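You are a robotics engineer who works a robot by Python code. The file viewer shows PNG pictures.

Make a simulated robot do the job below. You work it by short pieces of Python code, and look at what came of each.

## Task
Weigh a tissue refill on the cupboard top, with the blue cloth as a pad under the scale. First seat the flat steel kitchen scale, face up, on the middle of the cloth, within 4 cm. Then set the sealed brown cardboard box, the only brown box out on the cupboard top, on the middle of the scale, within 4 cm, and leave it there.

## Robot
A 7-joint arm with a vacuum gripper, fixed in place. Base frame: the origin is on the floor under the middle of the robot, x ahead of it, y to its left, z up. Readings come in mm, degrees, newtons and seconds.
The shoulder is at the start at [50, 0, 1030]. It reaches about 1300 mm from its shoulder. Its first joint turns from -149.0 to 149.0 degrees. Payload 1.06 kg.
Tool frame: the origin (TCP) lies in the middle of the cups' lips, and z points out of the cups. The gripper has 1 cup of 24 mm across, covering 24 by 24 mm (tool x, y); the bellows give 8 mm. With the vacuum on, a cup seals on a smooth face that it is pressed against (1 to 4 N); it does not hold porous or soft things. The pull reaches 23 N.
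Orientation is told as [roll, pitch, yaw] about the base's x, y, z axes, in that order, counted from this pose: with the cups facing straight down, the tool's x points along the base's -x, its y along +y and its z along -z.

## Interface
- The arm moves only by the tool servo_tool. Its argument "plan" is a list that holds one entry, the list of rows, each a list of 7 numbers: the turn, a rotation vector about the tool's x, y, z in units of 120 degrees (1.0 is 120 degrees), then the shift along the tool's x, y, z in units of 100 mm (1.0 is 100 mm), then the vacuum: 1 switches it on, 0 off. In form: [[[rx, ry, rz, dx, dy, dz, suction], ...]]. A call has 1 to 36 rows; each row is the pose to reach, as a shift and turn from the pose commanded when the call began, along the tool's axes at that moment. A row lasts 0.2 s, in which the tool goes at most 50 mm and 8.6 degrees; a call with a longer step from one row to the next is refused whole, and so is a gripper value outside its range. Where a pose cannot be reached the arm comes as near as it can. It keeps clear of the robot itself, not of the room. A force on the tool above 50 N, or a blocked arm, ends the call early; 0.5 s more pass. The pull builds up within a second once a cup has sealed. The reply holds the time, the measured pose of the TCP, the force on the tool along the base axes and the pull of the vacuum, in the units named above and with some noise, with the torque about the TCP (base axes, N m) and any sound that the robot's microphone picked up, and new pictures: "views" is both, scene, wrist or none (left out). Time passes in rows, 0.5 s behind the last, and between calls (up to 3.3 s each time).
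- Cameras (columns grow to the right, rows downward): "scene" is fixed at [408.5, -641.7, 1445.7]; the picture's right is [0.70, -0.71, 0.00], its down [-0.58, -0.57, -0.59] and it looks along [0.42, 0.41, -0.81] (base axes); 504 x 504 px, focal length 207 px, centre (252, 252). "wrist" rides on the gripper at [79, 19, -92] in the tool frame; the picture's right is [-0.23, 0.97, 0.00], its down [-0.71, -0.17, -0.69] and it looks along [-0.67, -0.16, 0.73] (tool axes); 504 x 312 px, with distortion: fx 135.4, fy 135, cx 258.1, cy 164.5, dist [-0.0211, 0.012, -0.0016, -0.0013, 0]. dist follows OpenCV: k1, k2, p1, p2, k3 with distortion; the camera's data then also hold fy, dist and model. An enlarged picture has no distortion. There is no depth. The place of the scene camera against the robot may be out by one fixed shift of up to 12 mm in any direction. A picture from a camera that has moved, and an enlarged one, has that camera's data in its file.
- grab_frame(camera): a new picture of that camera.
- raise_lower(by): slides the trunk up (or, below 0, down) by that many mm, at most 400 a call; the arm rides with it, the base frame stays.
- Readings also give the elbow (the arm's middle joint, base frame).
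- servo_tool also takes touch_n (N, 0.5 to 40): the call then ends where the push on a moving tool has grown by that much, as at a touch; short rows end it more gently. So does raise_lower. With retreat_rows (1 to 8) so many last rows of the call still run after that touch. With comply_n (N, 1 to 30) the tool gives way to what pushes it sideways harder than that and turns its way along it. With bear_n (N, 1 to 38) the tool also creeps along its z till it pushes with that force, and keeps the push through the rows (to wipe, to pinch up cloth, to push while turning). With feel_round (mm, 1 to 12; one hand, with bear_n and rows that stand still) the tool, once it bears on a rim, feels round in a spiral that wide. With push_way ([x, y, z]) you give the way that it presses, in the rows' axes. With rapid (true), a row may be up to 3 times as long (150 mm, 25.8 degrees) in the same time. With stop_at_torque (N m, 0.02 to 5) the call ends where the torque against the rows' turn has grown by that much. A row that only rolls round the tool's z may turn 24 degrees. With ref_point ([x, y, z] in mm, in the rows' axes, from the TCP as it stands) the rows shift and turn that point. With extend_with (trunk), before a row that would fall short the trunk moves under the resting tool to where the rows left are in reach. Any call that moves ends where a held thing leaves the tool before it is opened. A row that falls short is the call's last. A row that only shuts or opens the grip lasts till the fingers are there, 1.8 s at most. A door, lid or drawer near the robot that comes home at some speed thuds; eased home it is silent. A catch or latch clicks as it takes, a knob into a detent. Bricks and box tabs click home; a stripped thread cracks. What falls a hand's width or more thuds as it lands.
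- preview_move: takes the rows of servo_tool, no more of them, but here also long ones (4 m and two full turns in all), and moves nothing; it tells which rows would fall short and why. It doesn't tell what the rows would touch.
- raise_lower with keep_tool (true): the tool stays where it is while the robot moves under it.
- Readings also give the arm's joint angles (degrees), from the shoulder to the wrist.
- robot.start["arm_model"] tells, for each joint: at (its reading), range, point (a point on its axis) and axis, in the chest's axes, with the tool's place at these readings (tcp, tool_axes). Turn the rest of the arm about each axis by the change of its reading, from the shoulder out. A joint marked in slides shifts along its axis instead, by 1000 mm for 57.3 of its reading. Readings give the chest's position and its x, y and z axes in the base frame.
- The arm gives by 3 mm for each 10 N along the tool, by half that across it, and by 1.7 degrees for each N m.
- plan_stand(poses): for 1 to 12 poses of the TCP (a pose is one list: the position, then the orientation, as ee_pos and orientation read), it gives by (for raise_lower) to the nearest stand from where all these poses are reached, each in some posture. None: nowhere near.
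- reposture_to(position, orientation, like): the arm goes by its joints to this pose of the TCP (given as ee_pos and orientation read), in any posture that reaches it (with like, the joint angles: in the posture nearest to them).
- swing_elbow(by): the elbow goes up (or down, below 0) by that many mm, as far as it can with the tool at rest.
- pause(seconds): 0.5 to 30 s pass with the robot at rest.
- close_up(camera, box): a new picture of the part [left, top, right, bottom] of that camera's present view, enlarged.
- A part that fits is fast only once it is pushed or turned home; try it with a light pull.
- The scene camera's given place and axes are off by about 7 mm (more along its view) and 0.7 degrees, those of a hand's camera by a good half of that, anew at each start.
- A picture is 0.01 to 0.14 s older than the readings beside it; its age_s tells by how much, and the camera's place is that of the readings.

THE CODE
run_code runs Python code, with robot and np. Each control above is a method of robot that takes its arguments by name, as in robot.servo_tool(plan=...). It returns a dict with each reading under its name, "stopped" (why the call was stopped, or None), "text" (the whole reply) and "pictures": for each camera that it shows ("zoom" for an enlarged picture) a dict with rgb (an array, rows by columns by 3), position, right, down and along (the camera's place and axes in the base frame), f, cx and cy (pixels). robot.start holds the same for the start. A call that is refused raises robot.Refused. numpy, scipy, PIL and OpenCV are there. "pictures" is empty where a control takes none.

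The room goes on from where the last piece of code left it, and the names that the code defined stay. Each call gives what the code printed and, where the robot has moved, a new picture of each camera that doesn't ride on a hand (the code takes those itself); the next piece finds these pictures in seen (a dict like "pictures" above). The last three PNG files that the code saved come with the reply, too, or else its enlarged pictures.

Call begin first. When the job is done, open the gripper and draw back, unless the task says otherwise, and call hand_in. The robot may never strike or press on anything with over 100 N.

Request:
begin()

```text
The code runs in /workdir/runs/start0.
time: 0.0
ee_pos: [677.3, 21.5, 1017.9]
orientation: [0.0, 0.0, 0.0]
force: [0.7, 0.2, 0.2]
ft_torque: [-0.01, -0.01, -0.01]
pull: 0.1
joint angles: [-1.9, 106.1, 5.2, 4.8, 0.0, -106.1, 1.8]
elbow: [584.6, 17.8, 1183.0]
trunk travel left (down, up): [-525.0, 185.0]
chest position: [-1.1, 1.2, 1029.8]
chest axes: [[1.0, 0.0004, 0.0], [-0.0004, 1.0, -0.0001], [0.0, 0.0001, 1.0]]
at 0 s; pictures: scene
```

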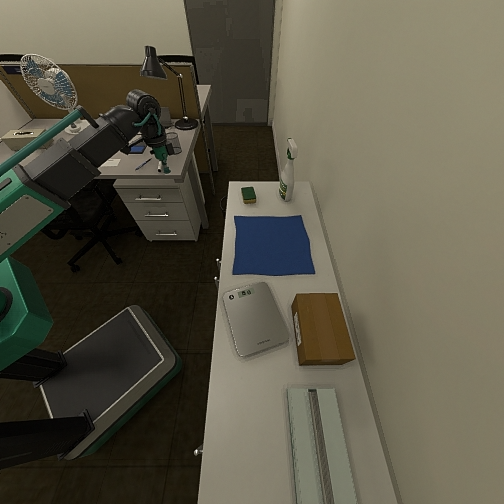

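```python
from PIL import Image
import cv2
np.set_printoptions(precision=4, suppress=True)
print(robot.start.keys())
print(robot.start['arm_model'])
for k,v in robot.start['pictures'].items():
    print(k,{a:b for a,b in v.items() if a!='rgb'})
z=robot.close_up(camera='scene',box=[200,200,380,380])
Image.fromarray(z['pictures']['zoom']['rgb']).save('z1.png')
print({a:b for a,b in z['pictures']['zoom'].items() if a!='rgb'})
w=robot.grab_frame(camera='wrist')
print({a:b for a,b in w['pictures']['wrist'].items() if a!='rgb'})
Image.fromarray(w['pictures']['wrist']['rgb']).save('w1.png')
```

```text
dict_keys(['stopped', 'text', 'time', 'ee_pos', 'orientation', 'force', 'ft_torque', 'pull', 'joint angles', 'elbow', 'trunk travel left (down, up)', 'chest position', 'chest axes', 'pictures', 'arm_model'])
{'at': [-1.86, 106.13, 5.16, 4.81, 0.0, -106.13, 1.84], 'range': [[-147.0, 147.0], [38.0, 138.0], [0.0, 18.0], [0.0, 18.0], [-164.0, 164.0], [-115.0, 115.0], [-172.0, 172.0]], 'point': [[50.0, 0.0, -129.9], [50.0, -0.1, 0.1], [482.2, 14.0, 125.1], [581.9, 17.2, 153.9], [581.9, 17.2, 153.9], [677.9, 20.3, 181.7], [677.9, 20.3, 116.7]], 'axis': [[0.0, 0.0001, -1.0], [0.0324, -0.9995, -0.0001], [0.9602, 0.0311, 0.2777], [0.9602, 0.0311, 0.2777], [0.9602, 0.0311, 0.2777], [0.0324, -0.9995, 0.0], [0.0, 0.0, -1.0]], 'slides': [False, False, True, True, False, False, False], 'tcp': [677.9, 20.3, -11.3], 'tool_axes': [[-1.0, -0.0004, 0.0], [-0.0004, 1.0, 0.0], [0.0, 0.0, -1.0]]}
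scene {'position': array([ 408.5, -641.7, 1445.7]), 'right': array([ 0.7017, -0.7125,  0.    ]), 'down': array([-0.5766, -0.5679, -0.5874]), 'along': array([ 0.4185,  0.4121, -0.8093]), 'f': 207.4, 'cx': 252.0, 'cy': 252.0, 'age_s': 0.081}
wrist {'position': array([ 600.5,   39. , 1111.5]), 'right': array([ 0.2352,  0.9719, -0.0004]), 'down': array([ 0.7093, -0.1715,  0.6837]), 'along': array([ 0.6645, -0.1611, -0.7297]), 'f': 135.4, 'cx': 258.1, 'cy': 164.5, 'fy': 135.0, 'dist': array([-0.0211,  0.012 , -0.0016, -0.0013,  0.    ]), 'model': 'radial', 'age_s': 0.078}
{'position': array([ 408.5, -641.7, 1445.7]), 'right': array([ 0.7017, -0.7125,  0.    ]), 'down': array([-0.5766, -0.5679, -0.5874]), 'along': array([ 0.4185,  0.4121, -0.8093]), 'f': 580.8, 'cx': 145.6, 'cy': 145.6, 'age_s': 0.081}
{'position': array([ 600.5,   39. , 1111.5]), 'right': array([ 0.2352,  0.9719, -0.0004]), 'down': array([ 0.7093, -0.1715,  0.6837]), 'along': array([ 0.6645, -0.1611, -0.7297]), 'f': 135.4, 'cx': 258.1, 'cy': 164.5, 'fy': 135.0, 'dist': array([-0.0211,  0.012 , -0.0016, -0.0013,  0.    ]), 'model': 'radial', 'age_s': 0.078}
at 0 s; pictures: z1.png, w1.png
```

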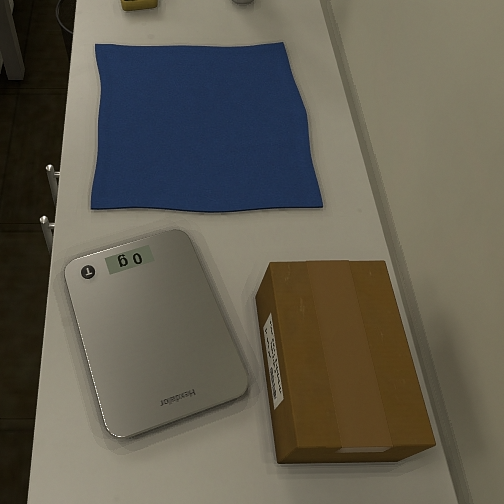

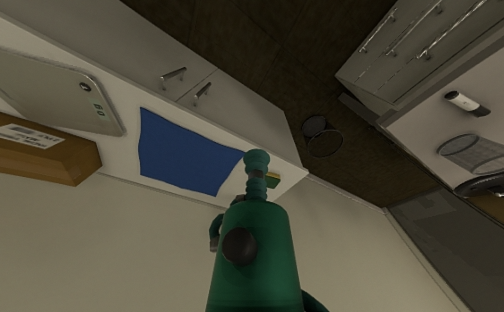

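```python
def ray(p,u,v):
    if 'dist' in p:
        K=np.array([[p['f'],0,p['cx']],[0,p['fy'],p['cy']],[0,0,1]])
        x,y=cv2.undistortPoints(np.array([[[u,v]]],float),K,np.array(p['dist'])).ravel()
    else:
        x=(u-p['cx'])/p['f']; y=(v-p['cy'])/p['f']
    d=x*np.array(p['right'])+y*np.array(p['down'])+np.array(p['along'])
    return np.array(p['position'],float),d/np.linalg.norm(d)
def tri(*rs):
    A=np.zeros((3,3));b=np.zeros(3)
    for o,d in rs:
        M=np.eye(3)-np.outer(d,d);A+=M;b+=M@o
    x=np.linalg.solve(A,b)
    return x,[round(float(np.linalg.norm(np.cross(x-o,d))),1) for o,d in rs]
def onz(p,u,v,zz):
    o,d=ray(p,u,v);return o+d*(zz-o[2])/d[2]
def proj(p,X):
    d=np.array(X,float)-p['position']
    c=np.array([d@p['right'],d@p['down'],d@p['along']])
    if 'dist' in p:
        K=np.array([[p['f'],0,p['cx']],[0,p['fy'],p['cy']],[0,0,1]])
        return cv2.projectPoints(c.reshape(1,3),np.zeros(3),np.zeros(3),K,np.array(p['dist']))[0].ravel()
    return np.array([p['cx']+p['f']*c[0]/c[2],p['cy']+p['f']*c[1]/c[2]])
Z1=z['pictures']['zoom'];W1=w['pictures']['wrist']
for n,a,b in [('BL',(91,208),(140,107)),('TL',(95,44),(244,151)),('TR',(283,43),(216,196)),('BR',(323,207),(140,175)),('T',(88,272),(85,87)),('disp',(129,260),(99,110)),('boxTL',(270,262),(96,142)),('boxTR',(386,261),(75,186))]:
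    print(n,tri(ray(Z1,*a),ray(W1,*b)))
z2=robot.close_up(camera='wrist',box=[0,30,170,200])
Z2=z2['pictures']['zoom']
Image.fromarray(Z2['rgb']).save('z2.png')
z3=robot.close_up(camera='scene',box=[212,274,302,364])
Z3=z3['pictures']['zoom']
Image.fromarray(Z3['rgb']).save('z3.png')
z4=robot.close_up(camera='scene',box=[276,282,366,372])
Z4=z4['pictures']['zoom']
Image.fromarray(Z4['rgb']).save('z4.png')
```

```text
BL (array([ 651.0688, -302.4259,  737.7252]), [6.5, 6.5])
TL (array([862.1282, -73.5058, 745.43  ]), [0.4, 0.4])
TR (array([1101.2994, -294.6951,  734.3095]), [0.5, 0.5])
BR (array([ 881.597 , -531.2245,  734.2631]), [5.2, 5.2])
T (array([ 581.9456, -376.1739,  750.7735]), [7.7, 7.7])
disp (array([ 630.4863, -401.0068,  750.4499]), [7.6, 7.6])
boxTL (array([ 731.697 , -531.7651,  748.6208]), [15.9, 15.9])
boxTR (array([ 807.7712, -638.6825,  829.3492]), [3.1, 3.1])
at 0 s; pictures: z2.png, z3.png, z4.png
```

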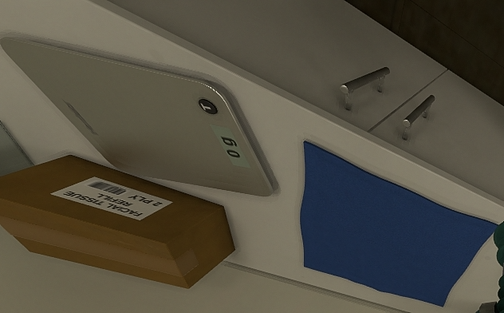

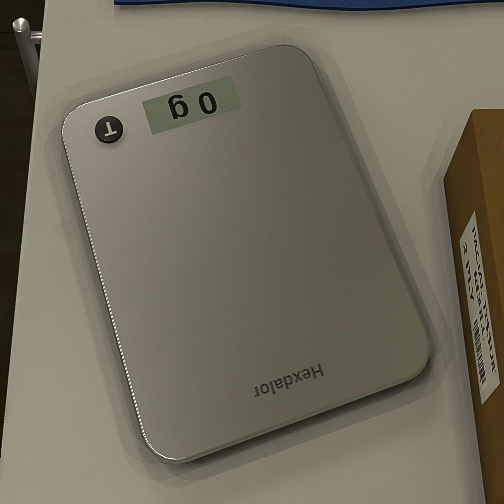

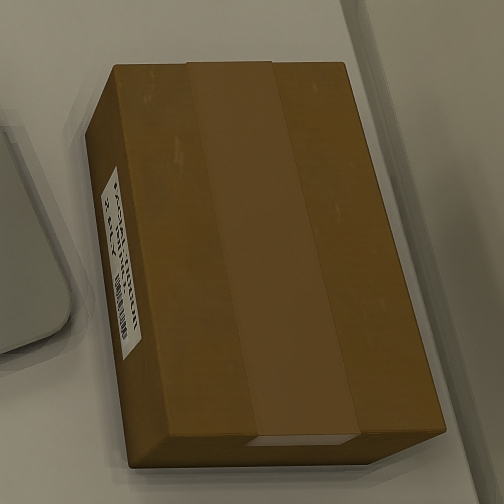

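```python
from scipy.spatial.transform import Rotation as Rot
R0=np.diag([-1.,1,-1])
def Rof(ori): return Rot.from_euler('xyz',ori,degrees=True).as_matrix()@R0
for n,p,pts,zz in [('cloth',Z1,[(91,208),(95,44),(283,43),(323,207)],738),('scale',Z3,[(56,107),(304,36),(441,372),(155,470)],754),('box',Z4,[(113,65),(345,62),(446,432),(168,436)],828),('boxbot',Z4,[(85,135),(129,467),(367,464)],736)]:
    P=np.array([onz(p,*a,zz) for a in pts]);print(n,P,P.mean(0),np.linalg.norm(P-np.roll(P,1,0),axis=1))
S0=robot.start['pictures']['scene']
for a in [(229,181),(311,181),(198,500),(398,500)]: print(onz(S0,*a,736))
state={'pos':np.array(robot.start['ee_pos']),'R':Rof(robot.start['orientation']),'vac':0}
def rows_to(pos,ori,step=40,astep=7,vac=None,frm=None):
    p0,Ra=(state['pos'],state['R']) if frm is None else frm
    R1=Rof(ori)
    d=Ra.T@(np.array(pos,float)-p0); rv=Rot.from_matrix(Ra.T@R1).as_rotvec(degrees=True)
    n=int(max(1,np.ceil(np.linalg.norm(d)/step),np.ceil(np.linalg.norm(rv)/astep)))
    v=state['vac'] if vac is None else vac
    return [[*(rv*k/n/120),*(d*k/n/100),v] for k in range(1,n+1)]
r=rows_to([560,-430,1000],[0,0,0])
print(robot.preview_move(plan=[[list(map(float,x)) for x in r]])['text'])
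print(robot.plan_stand(poses=[[560,-460,750,0,0,0],[870,-300,750,0,0,0],[640,-650,825,0,0,0],[870,-300,950,0,0,0]]))
```

```text
cloth [[ 644.2237 -302.5633  738.    ]
 [ 867.4811  -67.2456  738.    ]
 [1096.9664 -296.7795  738.    ]
 [ 872.942  -532.5177  738.    ]] [ 870.4033 -299.7765  738.    ] [324.3317 324.3738 324.5756 325.2068]
scale [[ 559.9793 -340.8734  754.    ]
 [ 709.9581 -420.0084  754.    ]
 [ 606.7712 -617.6385  754.    ]
 [ 459.8394 -539.1952  754.    ]] [ 584.137  -479.4289  754.    ] [222.17   169.5759 222.9465 166.5602]
box [[ 709.84   -544.1515  828.    ]
 [ 804.8612 -637.9857  828.    ]
 [ 670.1176 -773.4282  828.    ]
 [ 575.4802 -679.7781  828.    ]] [ 690.0747 -658.8359  828.    ] [190.9113 133.5436 191.051  133.1411]
boxbot [[ 703.8936 -546.3158  736.    ]
 [ 573.236  -679.3389  736.    ]
 [ 664.7838 -770.2488  736.    ]] [ 647.3045 -665.3011  736.    ] [227.3226 186.4579 129.0179]
[1036.3565  158.2124  736.    ]
[1360.081  -170.4946  736.    ]
[ 195.5119 -679.9431  736.    ]
[  513.1887 -1002.5093   736.    ]
every row is in reach
{'stopped': None, 'text': 'by: 0.0', 'by': 0.0, 'pictures': {}}
at 0 s; pictures: scene
```

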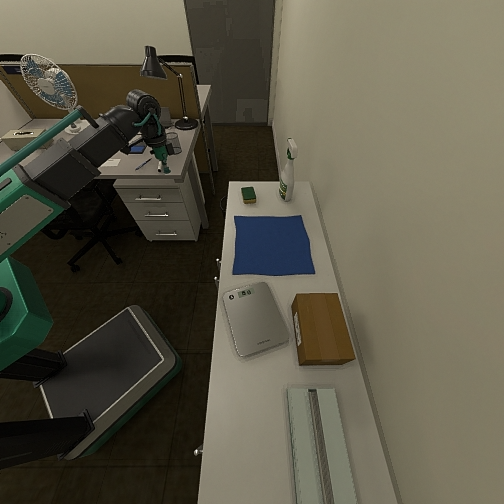

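```python
def go(pos,ori,step=40,astep=7,vac=None,hold=0,**kw):
    r=rows_to(pos,ori,step,astep,vac)
    r=r+[r[-1]]*hold
    res=robot.servo_tool(plan=[[list(map(float,x)) for x in r]],**kw)
    if vac is not None: state['vac']=vac
    if res['stopped'] or 'touch_n' in kw or 'bear_n' in kw:
        state['pos']=np.array(res['ee_pos'],float); state['R']=Rof(ori)
    else:
        state['pos']=np.array(pos,float); state['R']=Rof(ori)
    print(res['text'])
    return res
def snap(cam='wrist',name=None,box=None,scale=2):
    if box is None:
        p=robot.grab_frame(camera=cam)['pictures'][cam]
        if name:
            im=Image.fromarray(p['rgb']); im.resize((im.width*scale,im.height*scale),Image.LANCZOS).save(name)
    else:
        p=robot.close_up(camera=cam,box=box)['pictures']['zoom']
        if name: Image.fromarray(p['rgb']).save(name)
    return p
res=go([560,-440,1000],[0,0,0],step=30,hold=1)
W2=snap('wrist','w2.png')
```

```text
time: 3.9
ee_pos: [559.3, -441.5, 1000.7]
orientation: [0.0, 0.0, 0.1]
force: [-0.2, 0.7, -0.3]
ft_torque: [-0.02, -0.04, 0.01]
pull: 0.0
joint angles: [40.9, 103.5, 6.3, 6.0, 0.0, -103.5, -40.9]
elbow: [488.5, -376.7, 1168.8]
joints allow a turn about the tool's z of: [210.0, -130.0]
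trunk travel left (down, up): [-525.0, 185.0]
chest position: [-1.2, 1.1, 1029.8]
chest axes: [[1.0, 0.0, 0.0001], [0.0, 1.0, 0.0001], [-0.0001, -0.0001, 1.0]]
at 4 s; pictures: scene, w2.png
```

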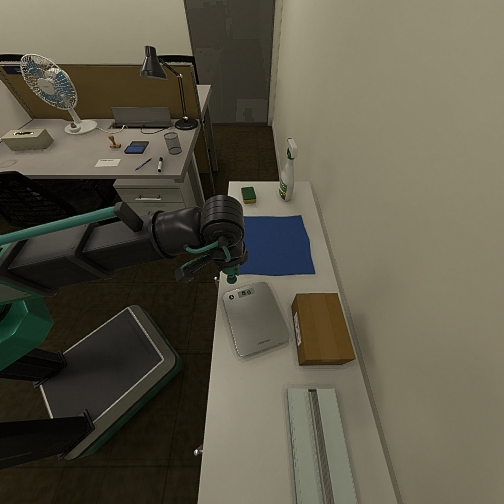

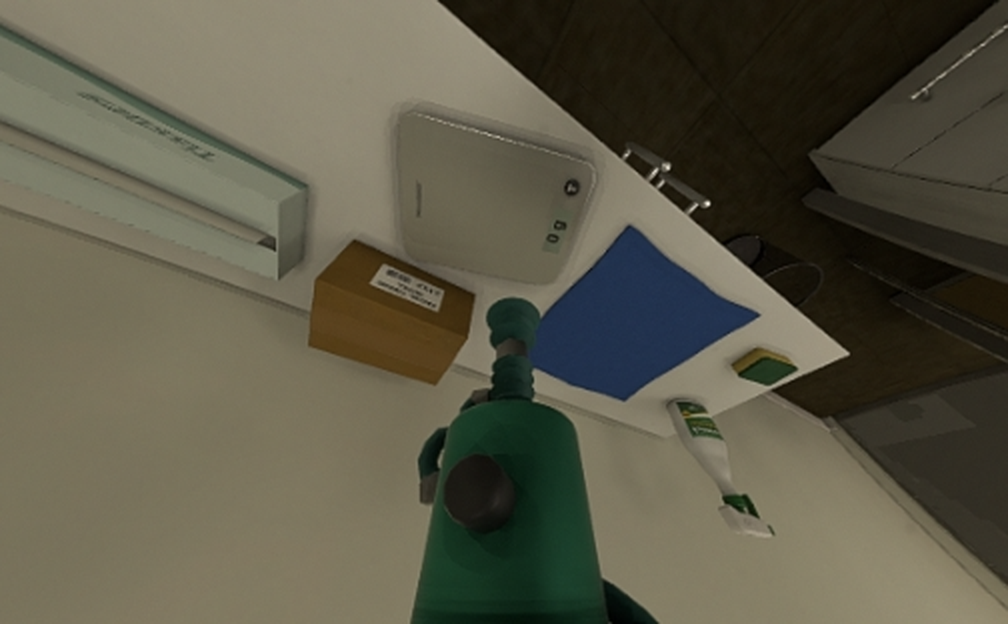

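```python
Z5=snap('wrist','z5.png',box=[185,40,315,150])
Z6=snap('wrist','z6.png',box=[140,105,260,205])
Z7=snap('wrist','z7.png',box=[255,100,395,210])
for p in (Z5,Z6,Z7): print(p['rgb'].shape,p['f'])
```

```text
(313, 504, 3) 381.3
(313, 504, 3) 419.5
(313, 504, 3) 379.5
at 4 s; pictures: z5.png, z6.png, z7.png
```

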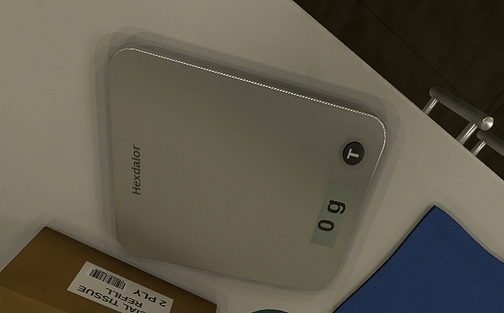

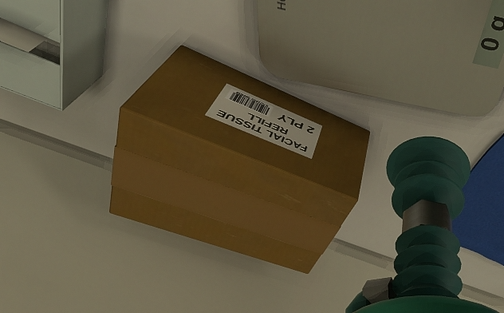

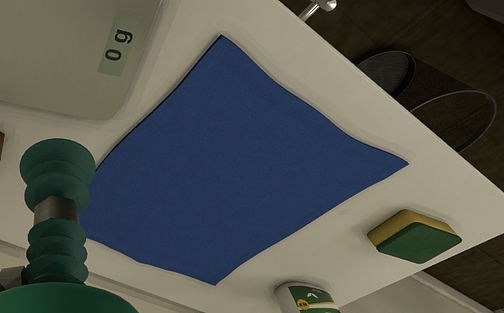

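```python
print('T',tri(ray(Z5,353,153),ray(Z2,207,106)),tri(ray(Z5,353,153),ray(Z3,109,129)))
print('0',tri(ray(Z5,326,225),ray(Z2,233,154)),tri(ray(Z5,326,225),ray(Z3,208,103)))
print('boxTL',tri(ray(Z6,358,200),ray(Z4,113,65)),tri(ray(Z6,358,200),ray(Z2,183,255)))
print('boxTR',tri(ray(Z6,308,273),ray(Z4,345,62)),tri(ray(Z6,308,273),ray(Z2,188,289)))
print('boxBR',tri(ray(Z6,109,212),ray(Z4,446,432)))
print('boxBL',tri(ray(Z6,120,107),ray(Z4,168,436)))
print('boxBLbot',tri(ray(Z6,183,45),ray(Z4,129,467)),tri(ray(Z6,183,45),ray(Z2,70,154)))
print('boxTLbot',tri(ray(Z6,370,130),ray(Z4,85,135)),tri(ray(Z6,370,130),ray(Z2,224,206)))
print('clothBL',tri(ray(Z7,221,35),ray(Z1,91,208)),tri(ray(Z7,221,35),ray(Z2,304,141)))
print('clothTL',tri(ray(Z7,409,163),ray(Z1,95,44)))
print('clothTR',tri(ray(Z7,215,285),ray(Z1,283,43)),tri(ray(Z7,215,285),ray(Z2,443,306)))
for zz in (745,750,755):
    P=np.array([onz(Z5,*a,zz) for a in [(108,42),(391,118),(327,296),(116,250)]]);print(zz,P,P.mean(0))
```

```text
T (array([ 588.9005, -379.0583,  750.54  ]), [0.1, 0.1]) (array([ 573.2055, -384.4642,  780.9791]), [6.0, 6.0])
0 (array([ 646.0858, -409.7228,  750.3586]), [0.8, 0.8]) (array([ 628.9767, -412.4319,  773.7305]), [5.0, 5.0])
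boxTL (array([ 708.5082, -543.3076,  840.2627]), [4.9, 4.9]) (array([ 741.2644, -554.4606,  823.4777]), [8.8, 8.8])
boxTR (array([ 805.6136, -635.6992,  833.5662]), [4.3, 4.3]) (array([ 811.8859, -635.2992,  834.2952]), [1.0, 1.0])
boxBR (array([ 676.1178, -771.2833,  831.0857]), [7.0, 7.0])
boxBL (array([ 582.1457, -678.3897,  833.0145]), [7.8, 7.8])
boxBLbot (array([ 583.1086, -678.9581,  729.0732]), [8.1, 8.1]) (array([ 589.8092, -675.7022,  734.1096]), [0.2, 0.2])
boxTLbot (array([ 708.0644, -544.1872,  738.7047]), [5.4, 5.4]) (array([ 719.953 , -545.7316,  731.2598]), [1.0, 1.0])
clothBL (array([ 628.371 , -325.935 ,  790.1574]), [1.9, 1.9]) (array([ 657.8134, -307.0065,  734.6786]), [0.5, 0.5])
clothTL (array([857.1482, -85.8237, 753.6748]), [4.8, 4.8])
clothTR (array([1089.3244, -300.7199,  745.7499]), [0.1, 0.1]) (array([1105.0128, -297.6613,  736.2738]), [0.4, 0.4])
745 [[ 477.3975 -540.2205  745.    ]
 [ 571.952  -346.6473  745.    ]
 [ 728.757  -419.9207  745.    ]
 [ 624.7278 -616.8455  745.    ]] [ 600.7086 -480.9085  745.    ]
750 [[ 477.4536 -538.4942  750.    ]
 [ 570.6491 -347.703   750.    ]
 [ 725.2005 -419.9233  750.    ]
 [ 622.6665 -614.0179  750.    ]] [ 598.9924 -480.0346  750.    ]
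755 [[ 477.5097 -536.7678  755.    ]
 [ 569.3463 -348.7586  755.    ]
 [ 721.6441 -419.9259  755.    ]
 [ 620.6051 -611.1903  755.    ]] [ 597.2763 -479.1607  755.    ]
at 4 s; pictures: none, as the robot has not moved
```

```python
res=go([596,-479,860],[0,0,0],step=25,hold=1)
W3=snap('wrist','w3.png')
Z8=snap('wrist','z8.png',box=[150,10,370,170])
```

```text
time: 5.7
ee_pos: [594.8, -480.9, 859.9]
orientation: [0.0, 0.0, 0.0]
force: [0.0, -0.5, -0.2]
ft_torque: [0.02, 0.01, 0.0]
pull: 0.0
joint angles: [41.4, 91.8, 7.3, 7.0, 0.0, -91.8, -41.5]
elbow: [522.9, -412.3, 1049.9]
joints allow a turn about the tool's z of: [210.0, -130.0]
trunk travel left (down, up): [-525.0, 185.0]
chest position: [-1.2, 1.2, 1029.8]
chest axes: [[1.0, 0.0, 0.0001], [0.0, 1.0, 0.0], [-0.0001, 0.0, 1.0]]
at 6 s; pictures: scene, w3.png, z8.png
```

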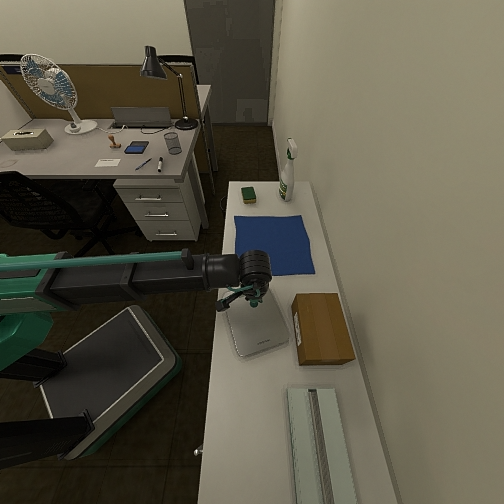

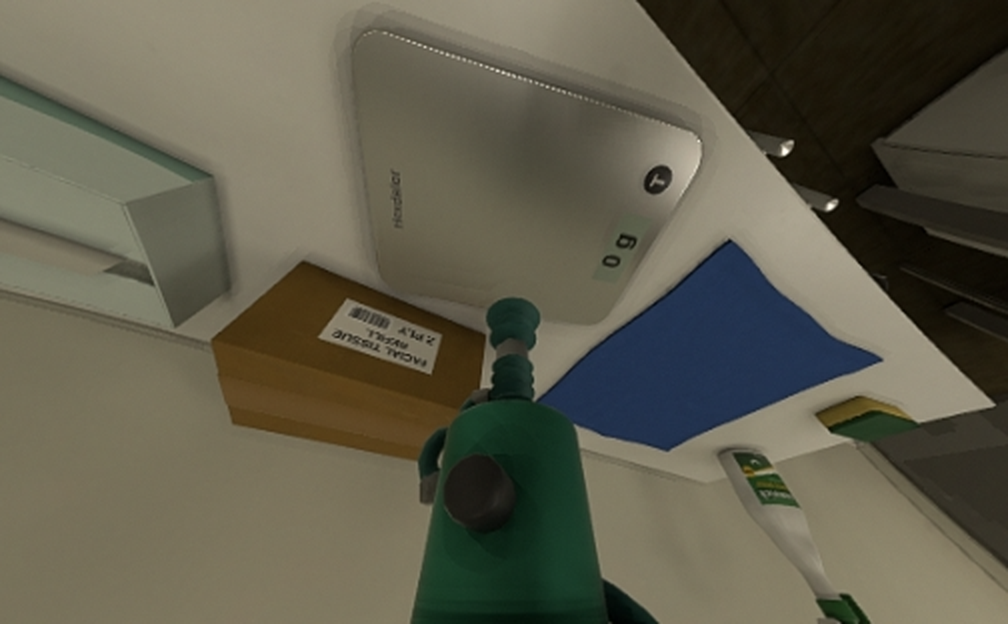

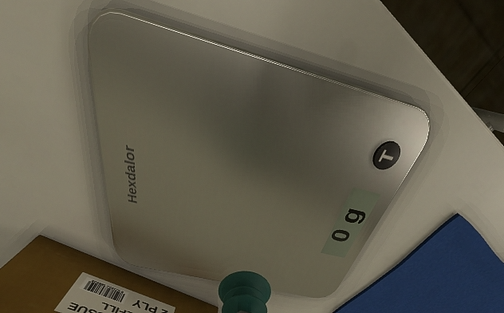

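```python
print('T',tri(ray(Z8,386,155),ray(Z5,353,153),ray(Z2,207,106)))
print('0',tri(ray(Z8,341,235),ray(Z5,326,225),ray(Z2,233,154)))
print('clothBL',tri(ray(Z8,458,213),ray(Z7,221,35),ray(Z2,304,141)))
print('clothTL',tri(ray(W3,441,179.5),ray(Z7,409,163),ray(W1,244,151)))
print('clothTR',tri(ray(W3,334,225),ray(Z7,215,285),ray(Z2,443,306)))
print('clothBR',onz(Z2,304,266,735))
def ortho(p,c,half,zz,name=None,res=2):
    n=int(2*half*res)
    xs=c[0]-half+np.arange(n)/res; ys=c[1]+half-np.arange(n)/res
    X,Y=np.meshgrid(xs,ys); D=np.stack([X,Y,np.full_like(X,zz)],-1)-p['position']
    C=np.stack([D@p['right'],D@p['down'],D@p['along']],-1)
    if 'dist' in p:
        K=np.array([[p['f'],0,p['cx']],[0,p['fy'],p['cy']],[0,0,1]])
        uv=cv2.projectPoints(C.reshape(-1,3),np.zeros(3),np.zeros(3),K,np.array(p['dist']))[0].reshape(n,n,2)
    else:
        uv=np.stack([p['cx']+p['f']*C[...,0]/C[...,2],p['cy']+p['f']*C[...,1]/C[...,2]],-1)
    im=cv2.remap(p['rgb'],uv[...,0].astype(np.float32),uv[...,1].astype(np.float32),cv2.INTER_CUBIC)
    im=np.clip(im*1.4,0,255).astype(np.uint8)
    cv2.drawMarker(im,(n//2,n//2),(255,0,0),cv2.MARKER_CROSS,20,1)
    if name: Image.fromarray(im).save(name)
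    return im
_=ortho(Z8,(596,-479),160,751,'o1.png')
_=ortho(Z5,(596,-479),160,751,'o2.png')
```

```text
T (array([ 589.157 , -379.8013,  749.7264]), [0.8, 0.9, 0.2])
0 (array([ 646.1715, -410.3258,  749.652 ]), [0.6, 1.0, 0.9])
clothBL (array([ 657.9251, -307.3824,  734.0227]), [0.5, 0.7, 0.5])
clothTL (array([872.9178, -77.6336, 735.1184]), [2.4, 2.8, 3.3])
clothTR (array([1105.2533, -297.5886,  735.327 ]), [1.4, 1.1, 0.4])
clothBR [ 886.7101 -531.4592  735.    ]
at 6 s; pictures: o1.png, o2.png
```

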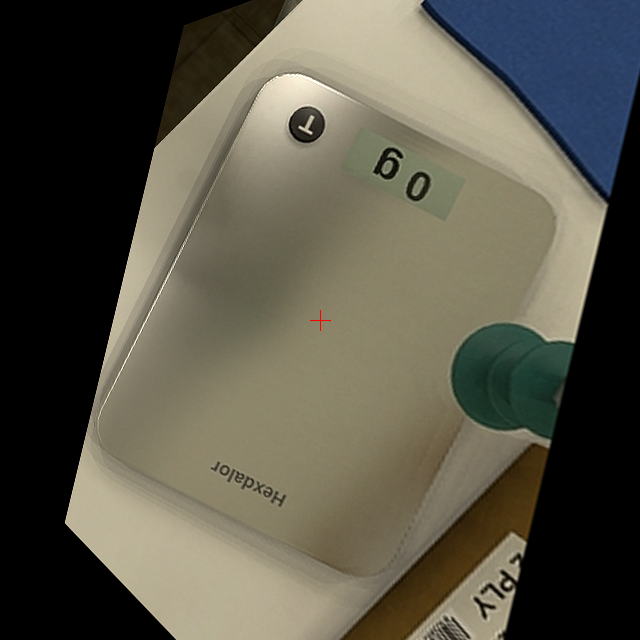

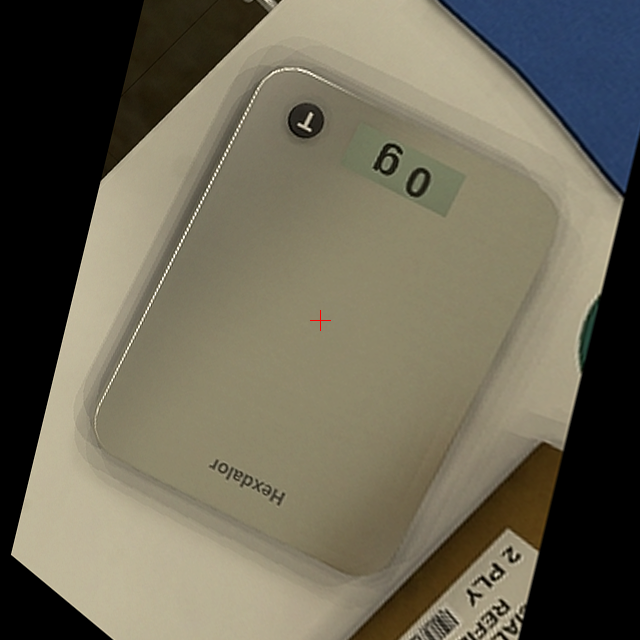

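```python
res=go([599.5,-480,772],[0,0,0],step=20,hold=2)
res=go([599.5,-480,740],[0,0,0],step=2,touch_n=3.5)
W4=snap('wrist','w4.png')
```

```text
time: 7.1
ee_pos: [599.8, -481.9, 771.9]
orientation: [0.0, 0.0, 0.0]
force: [-0.3, 0.3, 0.7]
mean force: [0.27, 0.33, -0.05]
ft_torque: [0.04, 0.01, 0.02]
pull: 0.1
joint angles: [41.1, 84.9, 7.4, 7.1, 0.0, -84.9, -41.2]
elbow: [524.2, -416.4, 973.5]
joints allow a turn about the tool's z of: [210.0, -130.0]
trunk travel left (down, up): [-525.0, 185.0]
chest position: [-1.2, 1.2, 1029.8]
chest axes: [[1.0, 0.0, 0.0001], [0.0, 1.0, 0.0], [-0.0001, 0.0, 1.0]]
time: 11.0
ee_pos: [600.1, -481.3, 744.9]
orientation: [0.0, 0.0, 0.0]
force: [-0.2, 0.5, 2.4]
ft_torque: [-0.02, 0.0, 0.01]
pull: 0.0
joint angles: [41.2, 82.8, 7.5, 7.2, 0.0, -82.7, -41.2]
elbow: [523.1, -418.9, 947.8]
joints allow a turn about the tool's z of: [210.0, -130.0]
trunk travel left (down, up): [-525.0, 185.0]
chest position: [-1.3, 1.3, 1029.8]
chest axes: [[1.0, 0.0, 0.0002], [0.0, 1.0, -0.0001], [-0.0002, 0.0001, 1.0]]
stopped in row 16: the force on the tool changed by as much as was asked; the commanded pose now lies on the row's line, as far along as the tool got
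at 11 s; pictures: scene, w4.png
```

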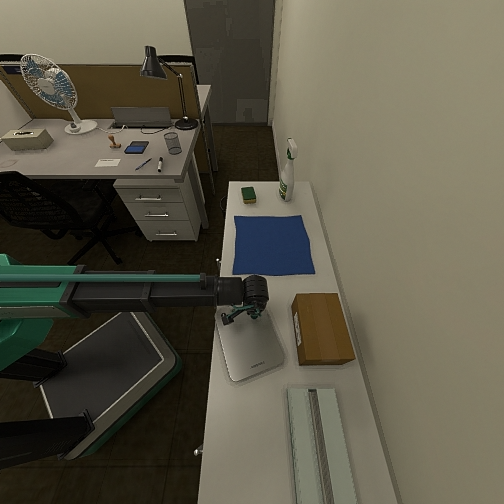

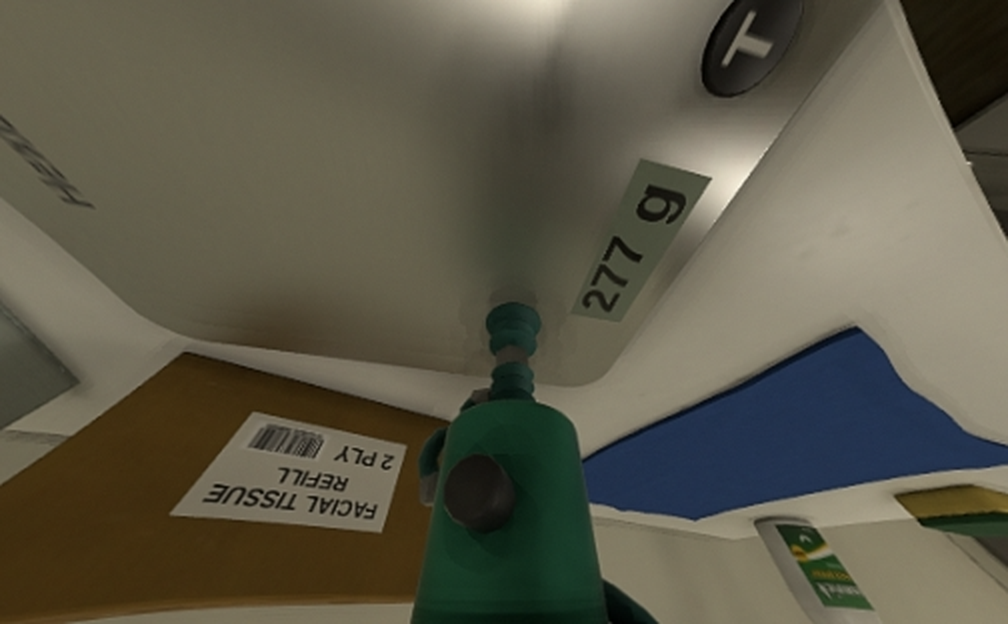

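```python
_=ortho(W4,(600,-481),180,750,'o1.png')
res=go([600,-480,775],[0,0,0],step=6,hold=1)
res=go([570,-490,880],[0,0,0],step=25,hold=2)
W5=snap('wrist','w5.png')
Z9=snap('wrist',None,box=[120,0,370,170])
_=ortho(Z9,(560,-520),180,750,'o2.png')
```

```text
time: 12.4
ee_pos: [598.8, -480.1, 774.3]
orientation: [0.0, 0.0, 0.0]
force: [0.1, 0.3, 0.4]
ft_torque: [0.01, 0.0, 0.02]
pull: 0.1
joint angles: [41.1, 85.1, 7.4, 7.1, 0.0, -85.1, -41.2]
elbow: [524.5, -413.5, 975.4]
joints allow a turn about the tool's z of: [210.0, -130.0]
trunk travel left (down, up): [-525.0, 185.0]
chest position: [-1.2, 1.2, 1029.8]
chest axes: [[1.0, 0.0, 0.0001], [0.0, 1.0, 0.0], [-0.0001, 0.0, 1.0]]
time: 13.9
ee_pos: [570.0, -490.4, 878.8]
orientation: [0.0, 0.0, 0.0]
force: [-0.5, 0.3, 0.0]
mean force: [-0.05, -0.01, 0.26]
ft_torque: [0.04, 0.02, -0.03]
pull: 0.1
joint angles: [43.3, 93.4, 6.9, 6.6, 0.0, -93.4, -43.4]
elbow: [498.8, -421.3, 1067.8]
joints allow a turn about the tool's z of: [210.0, -120.0]
trunk travel left (down, up): [-525.0, 185.0]
chest position: [-1.0, 1.1, 1029.8]
chest axes: [[1.0, 0.0, -0.0001], [0.0, 1.0, 0.0001], [0.0001, -0.0001, 1.0]]
at 14 s; pictures: scene, o1.png, w5.png, o2.png
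```

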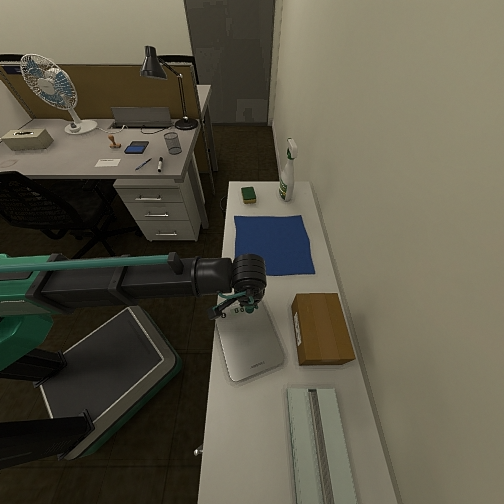

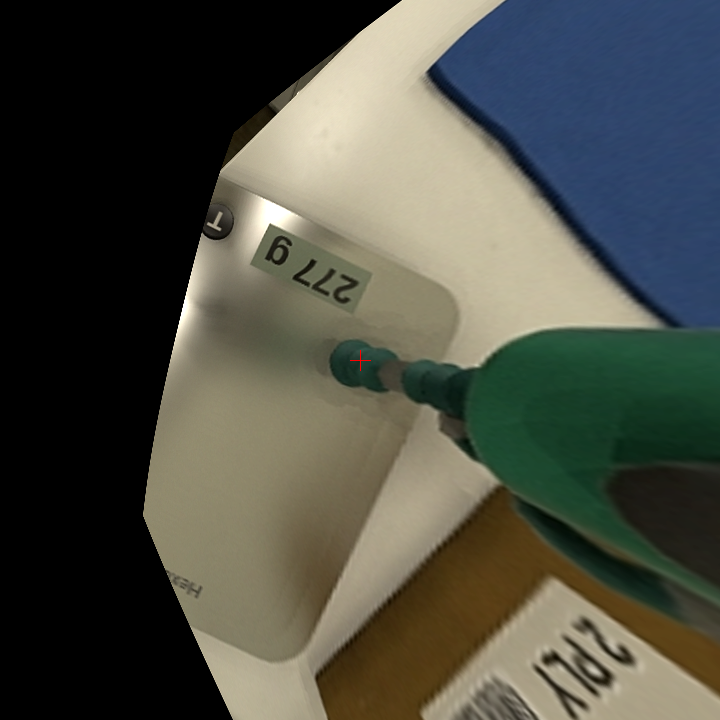

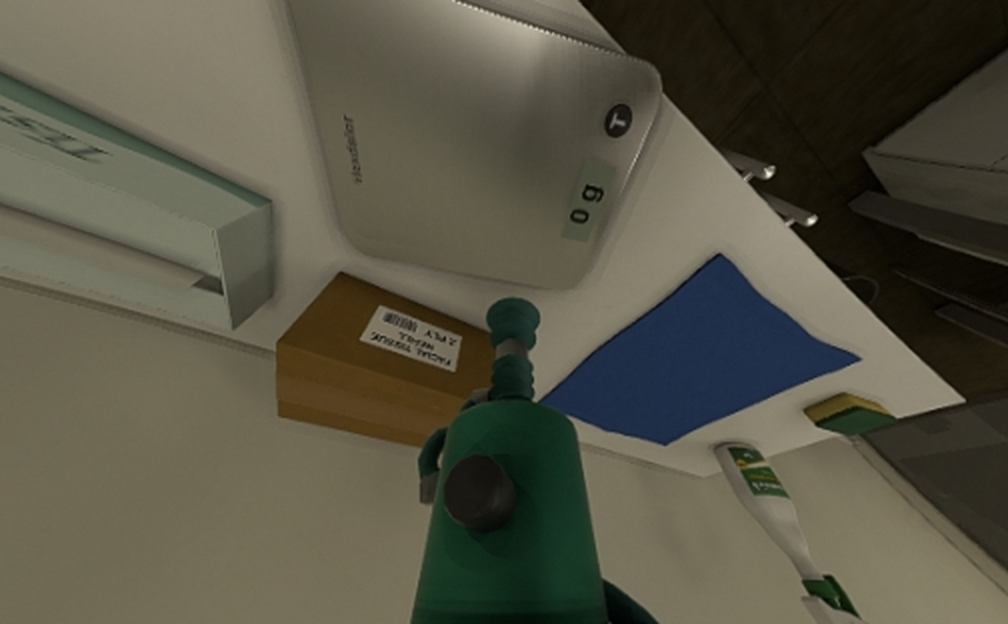

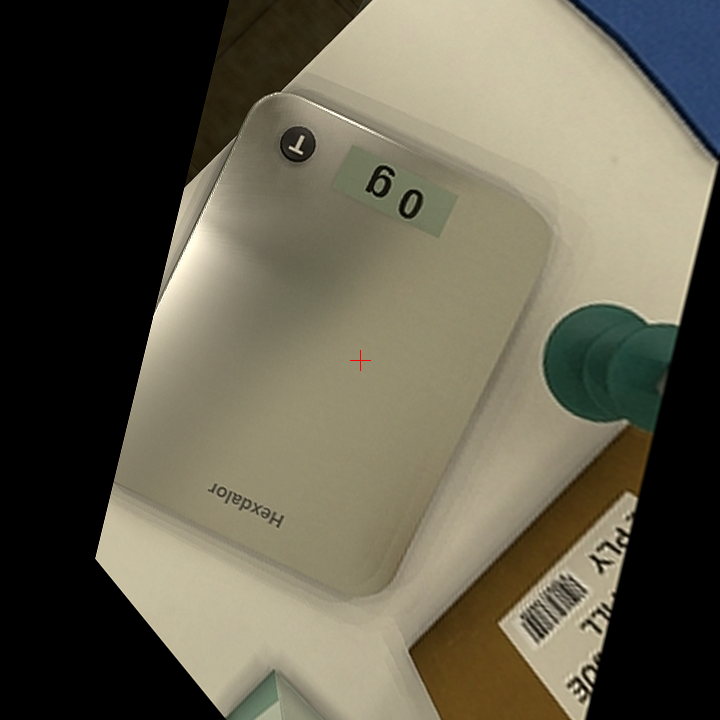

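```python
res=go([541,-511,860],[0,0,0],step=20,hold=0)
res=go([541,-511,775],[0,0,0],step=20,hold=2)
W6=snap('wrist','w6.png')
_=ortho(W6,res['ee_pos'][:2],160,750,'o1.png')
```

```text
time: 15.0
ee_pos: [539.2, -510.3, 860.3]
orientation: [0.0, 0.0, 0.0]
force: [-0.1, 0.2, 0.1]
ft_torque: [0.0, -0.01, -0.01]
pull: 0.1
joint angles: [46.2, 91.8, 6.7, 6.4, 0.0, -91.8, -46.3]
elbow: [472.5, -438.4, 1052.3]
joints allow a turn about the tool's z of: [210.0, -120.0]
trunk travel left (down, up): [-525.0, 185.0]
chest position: [-1.1, 1.2, 1029.8]
chest axes: [[1.0, 0.0, 0.0], [0.0, 1.0, 0.0], [0.0, 0.0, 1.0]]
time: 16.4
ee_pos: [540.1, -512.9, 773.6]
orientation: [0.0, 0.0, 0.0]
force: [-1.1, -1.0, 0.0]
mean force: [-0.2, 0.0, -0.09]
ft_torque: [0.0, -0.04, 0.03]
pull: 0.1
joint angles: [46.3, 84.9, 6.8, 6.5, 0.0, -84.9, -46.4]
elbow: [473.2, -440.9, 975.8]
joints allow a turn about the tool's z of: [210.0, -120.0]
trunk travel left (down, up): [-525.0, 185.0]
chest position: [-1.1, 1.2, 1029.8]
chest axes: [[1.0, 0.0, 0.0], [0.0, 1.0, 0.0], [0.0, 0.0, 1.0]]
at 16 s; pictures: scene, w6.png, o1.png
```

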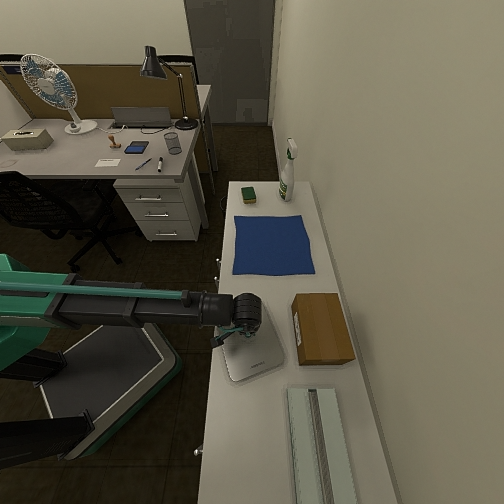

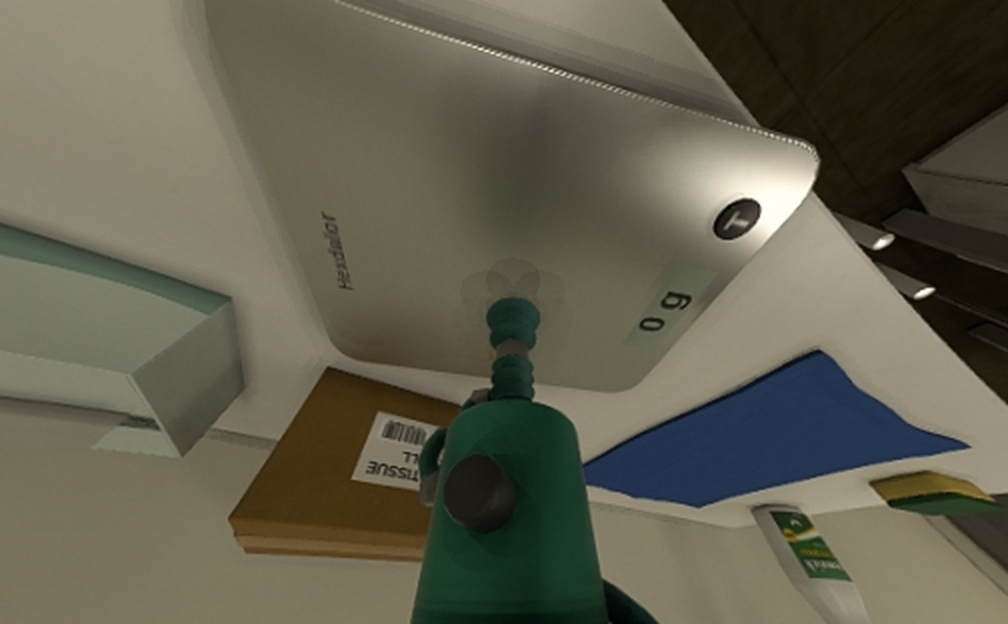

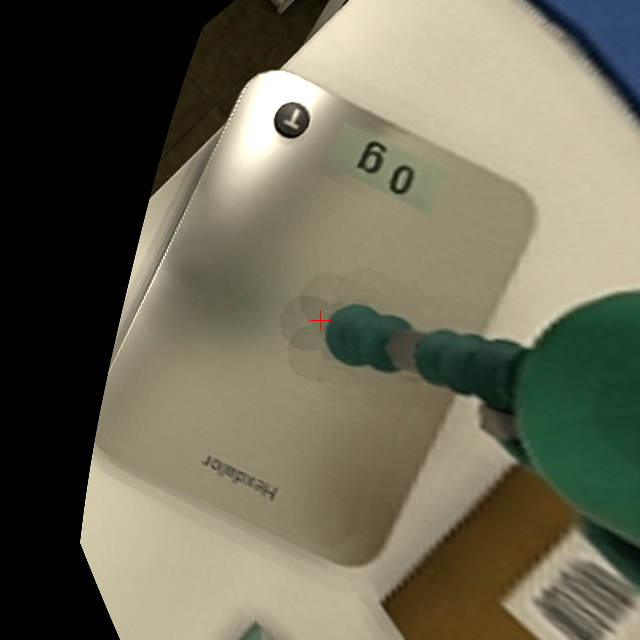

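```python
res=go([540,-510.5,741],[0,0,0],step=2,touch_n=3.5)
W7=snap('wrist','w7.png')
_=ortho(W7,res['ee_pos'][:2],160,750,'o1.png')
```

```text
time: 20.7
ee_pos: [539.3, -509.9, 743.1]
orientation: [0.0, 0.0, 0.0]
force: [0.1, 0.2, 3.2]
ft_torque: [-0.01, 0.01, -0.01]
pull: 0.0
joint angles: [46.1, 82.5, 6.8, 6.5, 0.0, -82.4, -46.2]
elbow: [469.3, -438.0, 949.5]
joints allow a turn about the tool's z of: [210.0, -120.0]
trunk travel left (down, up): [-525.0, 185.0]
chest position: [-1.3, 1.3, 1029.8]
chest axes: [[1.0, -0.0001, 0.0002], [0.0001, 1.0, -0.0001], [-0.0002, 0.0001, 1.0]]
stopped in row 18: the force on the tool changed by as much as was asked; the commanded pose now lies on the row's line, as far along as the tool got
at 21 s; pictures: scene, w7.png, o1.png
```

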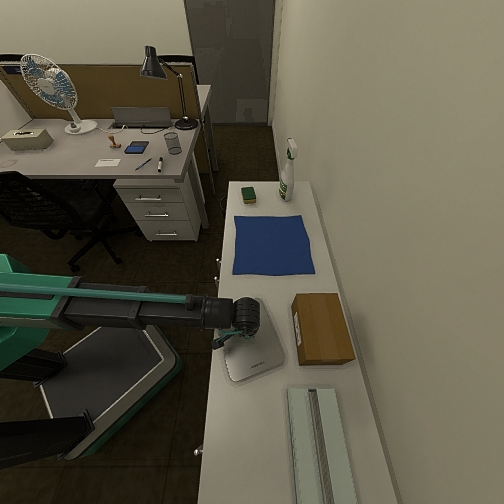

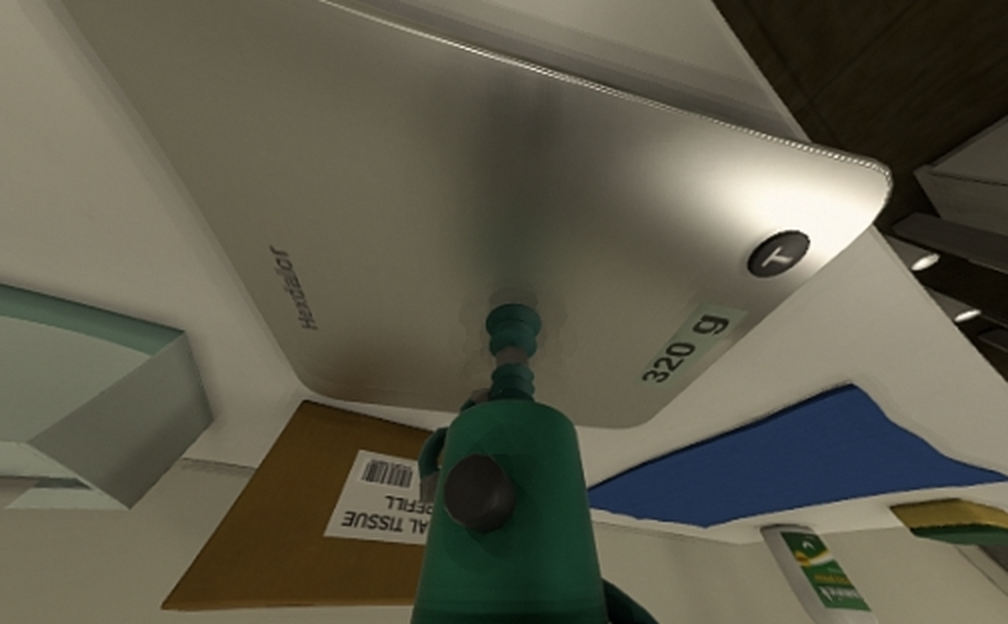

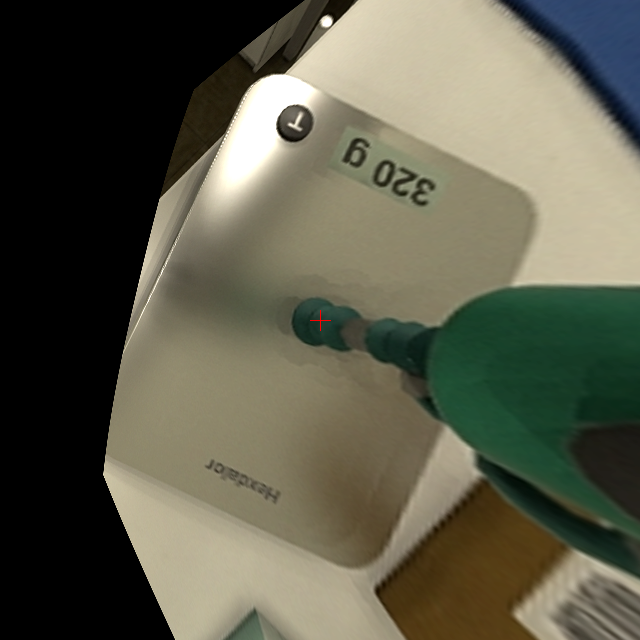

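```python
def setvac(v,n=6):
    r=robot.servo_tool(plan=[[[0,0,0,0,0,0,v]]*n]); state['vac']=v; print(r['text']); return r
r=setvac(1)
if r['pull']>12:
    p=state['pos'].copy()
    res=go(p+[0,0,30],[0,0,0],step=4,hold=4)
    W8=snap('wrist','w8.png')
```

```text
time: 22.5
ee_pos: [539.3, -509.9, 743.1]
orientation: [-0.1, -0.1, 0.0]
force: [-0.2, -0.5, 2.5]
mean force: [0.0, -0.29, 3.06]
ft_torque: [0.01, 0.0, -0.01]
pull: 23.5
joint angles: [46.2, 82.5, 6.8, 6.5, 0.0, -82.4, -46.2]
elbow: [469.3, -438.0, 949.5]
joints allow a turn about the tool's z of: [210.0, -120.0]
trunk travel left (down, up): [-525.0, 185.0]
chest position: [-1.3, 1.3, 1029.8]
chest axes: [[1.0, 0.0, 0.0002], [0.0, 1.0, -0.0002], [-0.0002, 0.0002, 1.0]]
time: 25.0
ee_pos: [541.2, -509.9, 773.5]
orientation: [0.0, 0.0, 0.0]
force: [0.2, 0.1, -4.0]
mean force: [0.14, 0.04, -4.54]
ft_torque: [-0.02, 0.04, 0.01]
pull: 23.2
joint angles: [46.2, 84.9, 6.7, 6.5, 0.0, -84.8, -46.2]
elbow: [469.1, -435.9, 975.2]
joints allow a turn about the tool's z of: [210.0, -120.0]
trunk travel left (down, up): [-525.0, 185.0]
chest position: [-1.0, 1.0, 1029.8]
chest axes: [[1.0, 0.0, -0.0002], [0.0, 1.0, 0.0002], [0.0002, -0.0002, 1.0]]
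at 25 s; pictures: scene, w8.png
```

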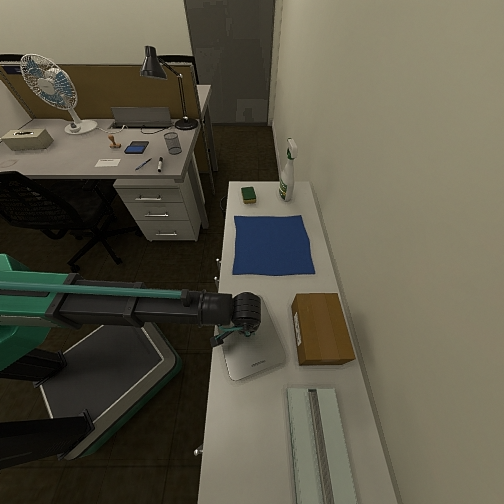

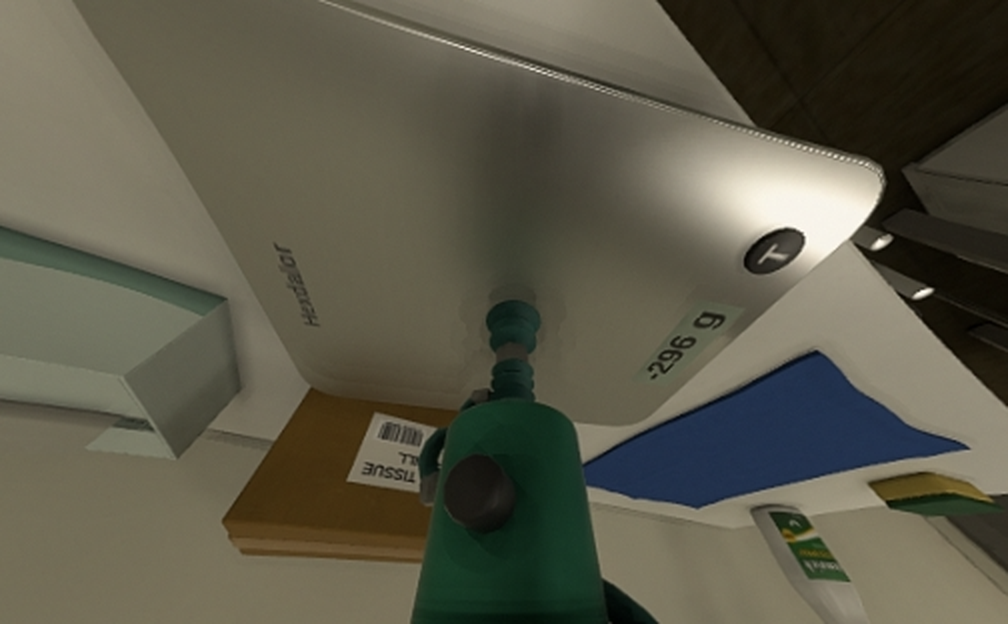

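```python
res=go([540,-510,880],[0,0,0],step=12,hold=1)
assert res['pull']>15
res=go([879,-303,880],[0,0,0],step=14,hold=1)
assert res['pull']>15
res=go([879,-303,880],[0,0,71],astep=3,hold=3)
W9=snap('wrist','w9.png')
```

```text
time: 27.6
ee_pos: [540.8, -509.2, 881.8]
orientation: [0.0, 0.0, 0.0]
force: [-0.8, 0.3, -4.7]
ft_torque: [0.03, -0.03, 0.0]
pull: 22.7
joint angles: [46.1, 93.6, 6.7, 6.4, 0.0, -93.6, -46.1]
elbow: [468.4, -436.5, 1068.5]
joints allow a turn about the tool's z of: [210.0, -120.0]
trunk travel left (down, up): [-525.0, 185.0]
chest position: [-1.0, 1.0, 1029.8]
chest axes: [[1.0, 0.0, -0.0002], [0.0, 1.0, 0.0002], [0.0002, -0.0002, 1.0]]
time: 33.8
ee_pos: [882.2, -302.9, 878.2]
orientation: [-0.1, 0.0, 0.0]
force: [0.2, -0.2, -4.1]
ft_torque: [0.01, 0.0, 0.0]
pull: 22.9
joint angles: [20.0, 92.8, 11.7, 11.5, -0.1, -92.7, -20.0]
elbow: [788.8, -270.8, 1067.9]
joints allow a turn about the tool's z of: [190.0, -150.0]
trunk travel left (down, up): [-525.0, 185.0]
chest position: [-0.9, 1.1, 1029.8]
chest axes: [[1.0, 0.0, -0.0003], [0.0, 1.0, 0.0001], [0.0003, -0.0001, 1.0]]
time: 39.3
ee_pos: [880.1, -303.7, 880.6]
orientation: [0.0, -0.1, 71.0]
force: [-0.6, 0.1, -4.5]
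mean force: [-0.12, 0.31, -4.43]
ft_torque: [0.0, -0.04, 0.0]
pull: 22.8
joint angles: [20.2, 92.8, 11.7, 11.5, 0.1, -92.7, -91.2]
elbow: [784.8, -268.0, 1069.9]
joints allow a turn about the tool's z of: [260.0, -80.0]
trunk travel left (down, up): [-525.0, 185.0]
chest position: [-0.8, 1.1, 1029.8]
chest axes: [[1.0, 0.0, -0.0003], [0.0, 1.0, 0.0001], [0.0003, -0.0001, 1.0]]
at 39 s; pictures: scene, w9.png
```

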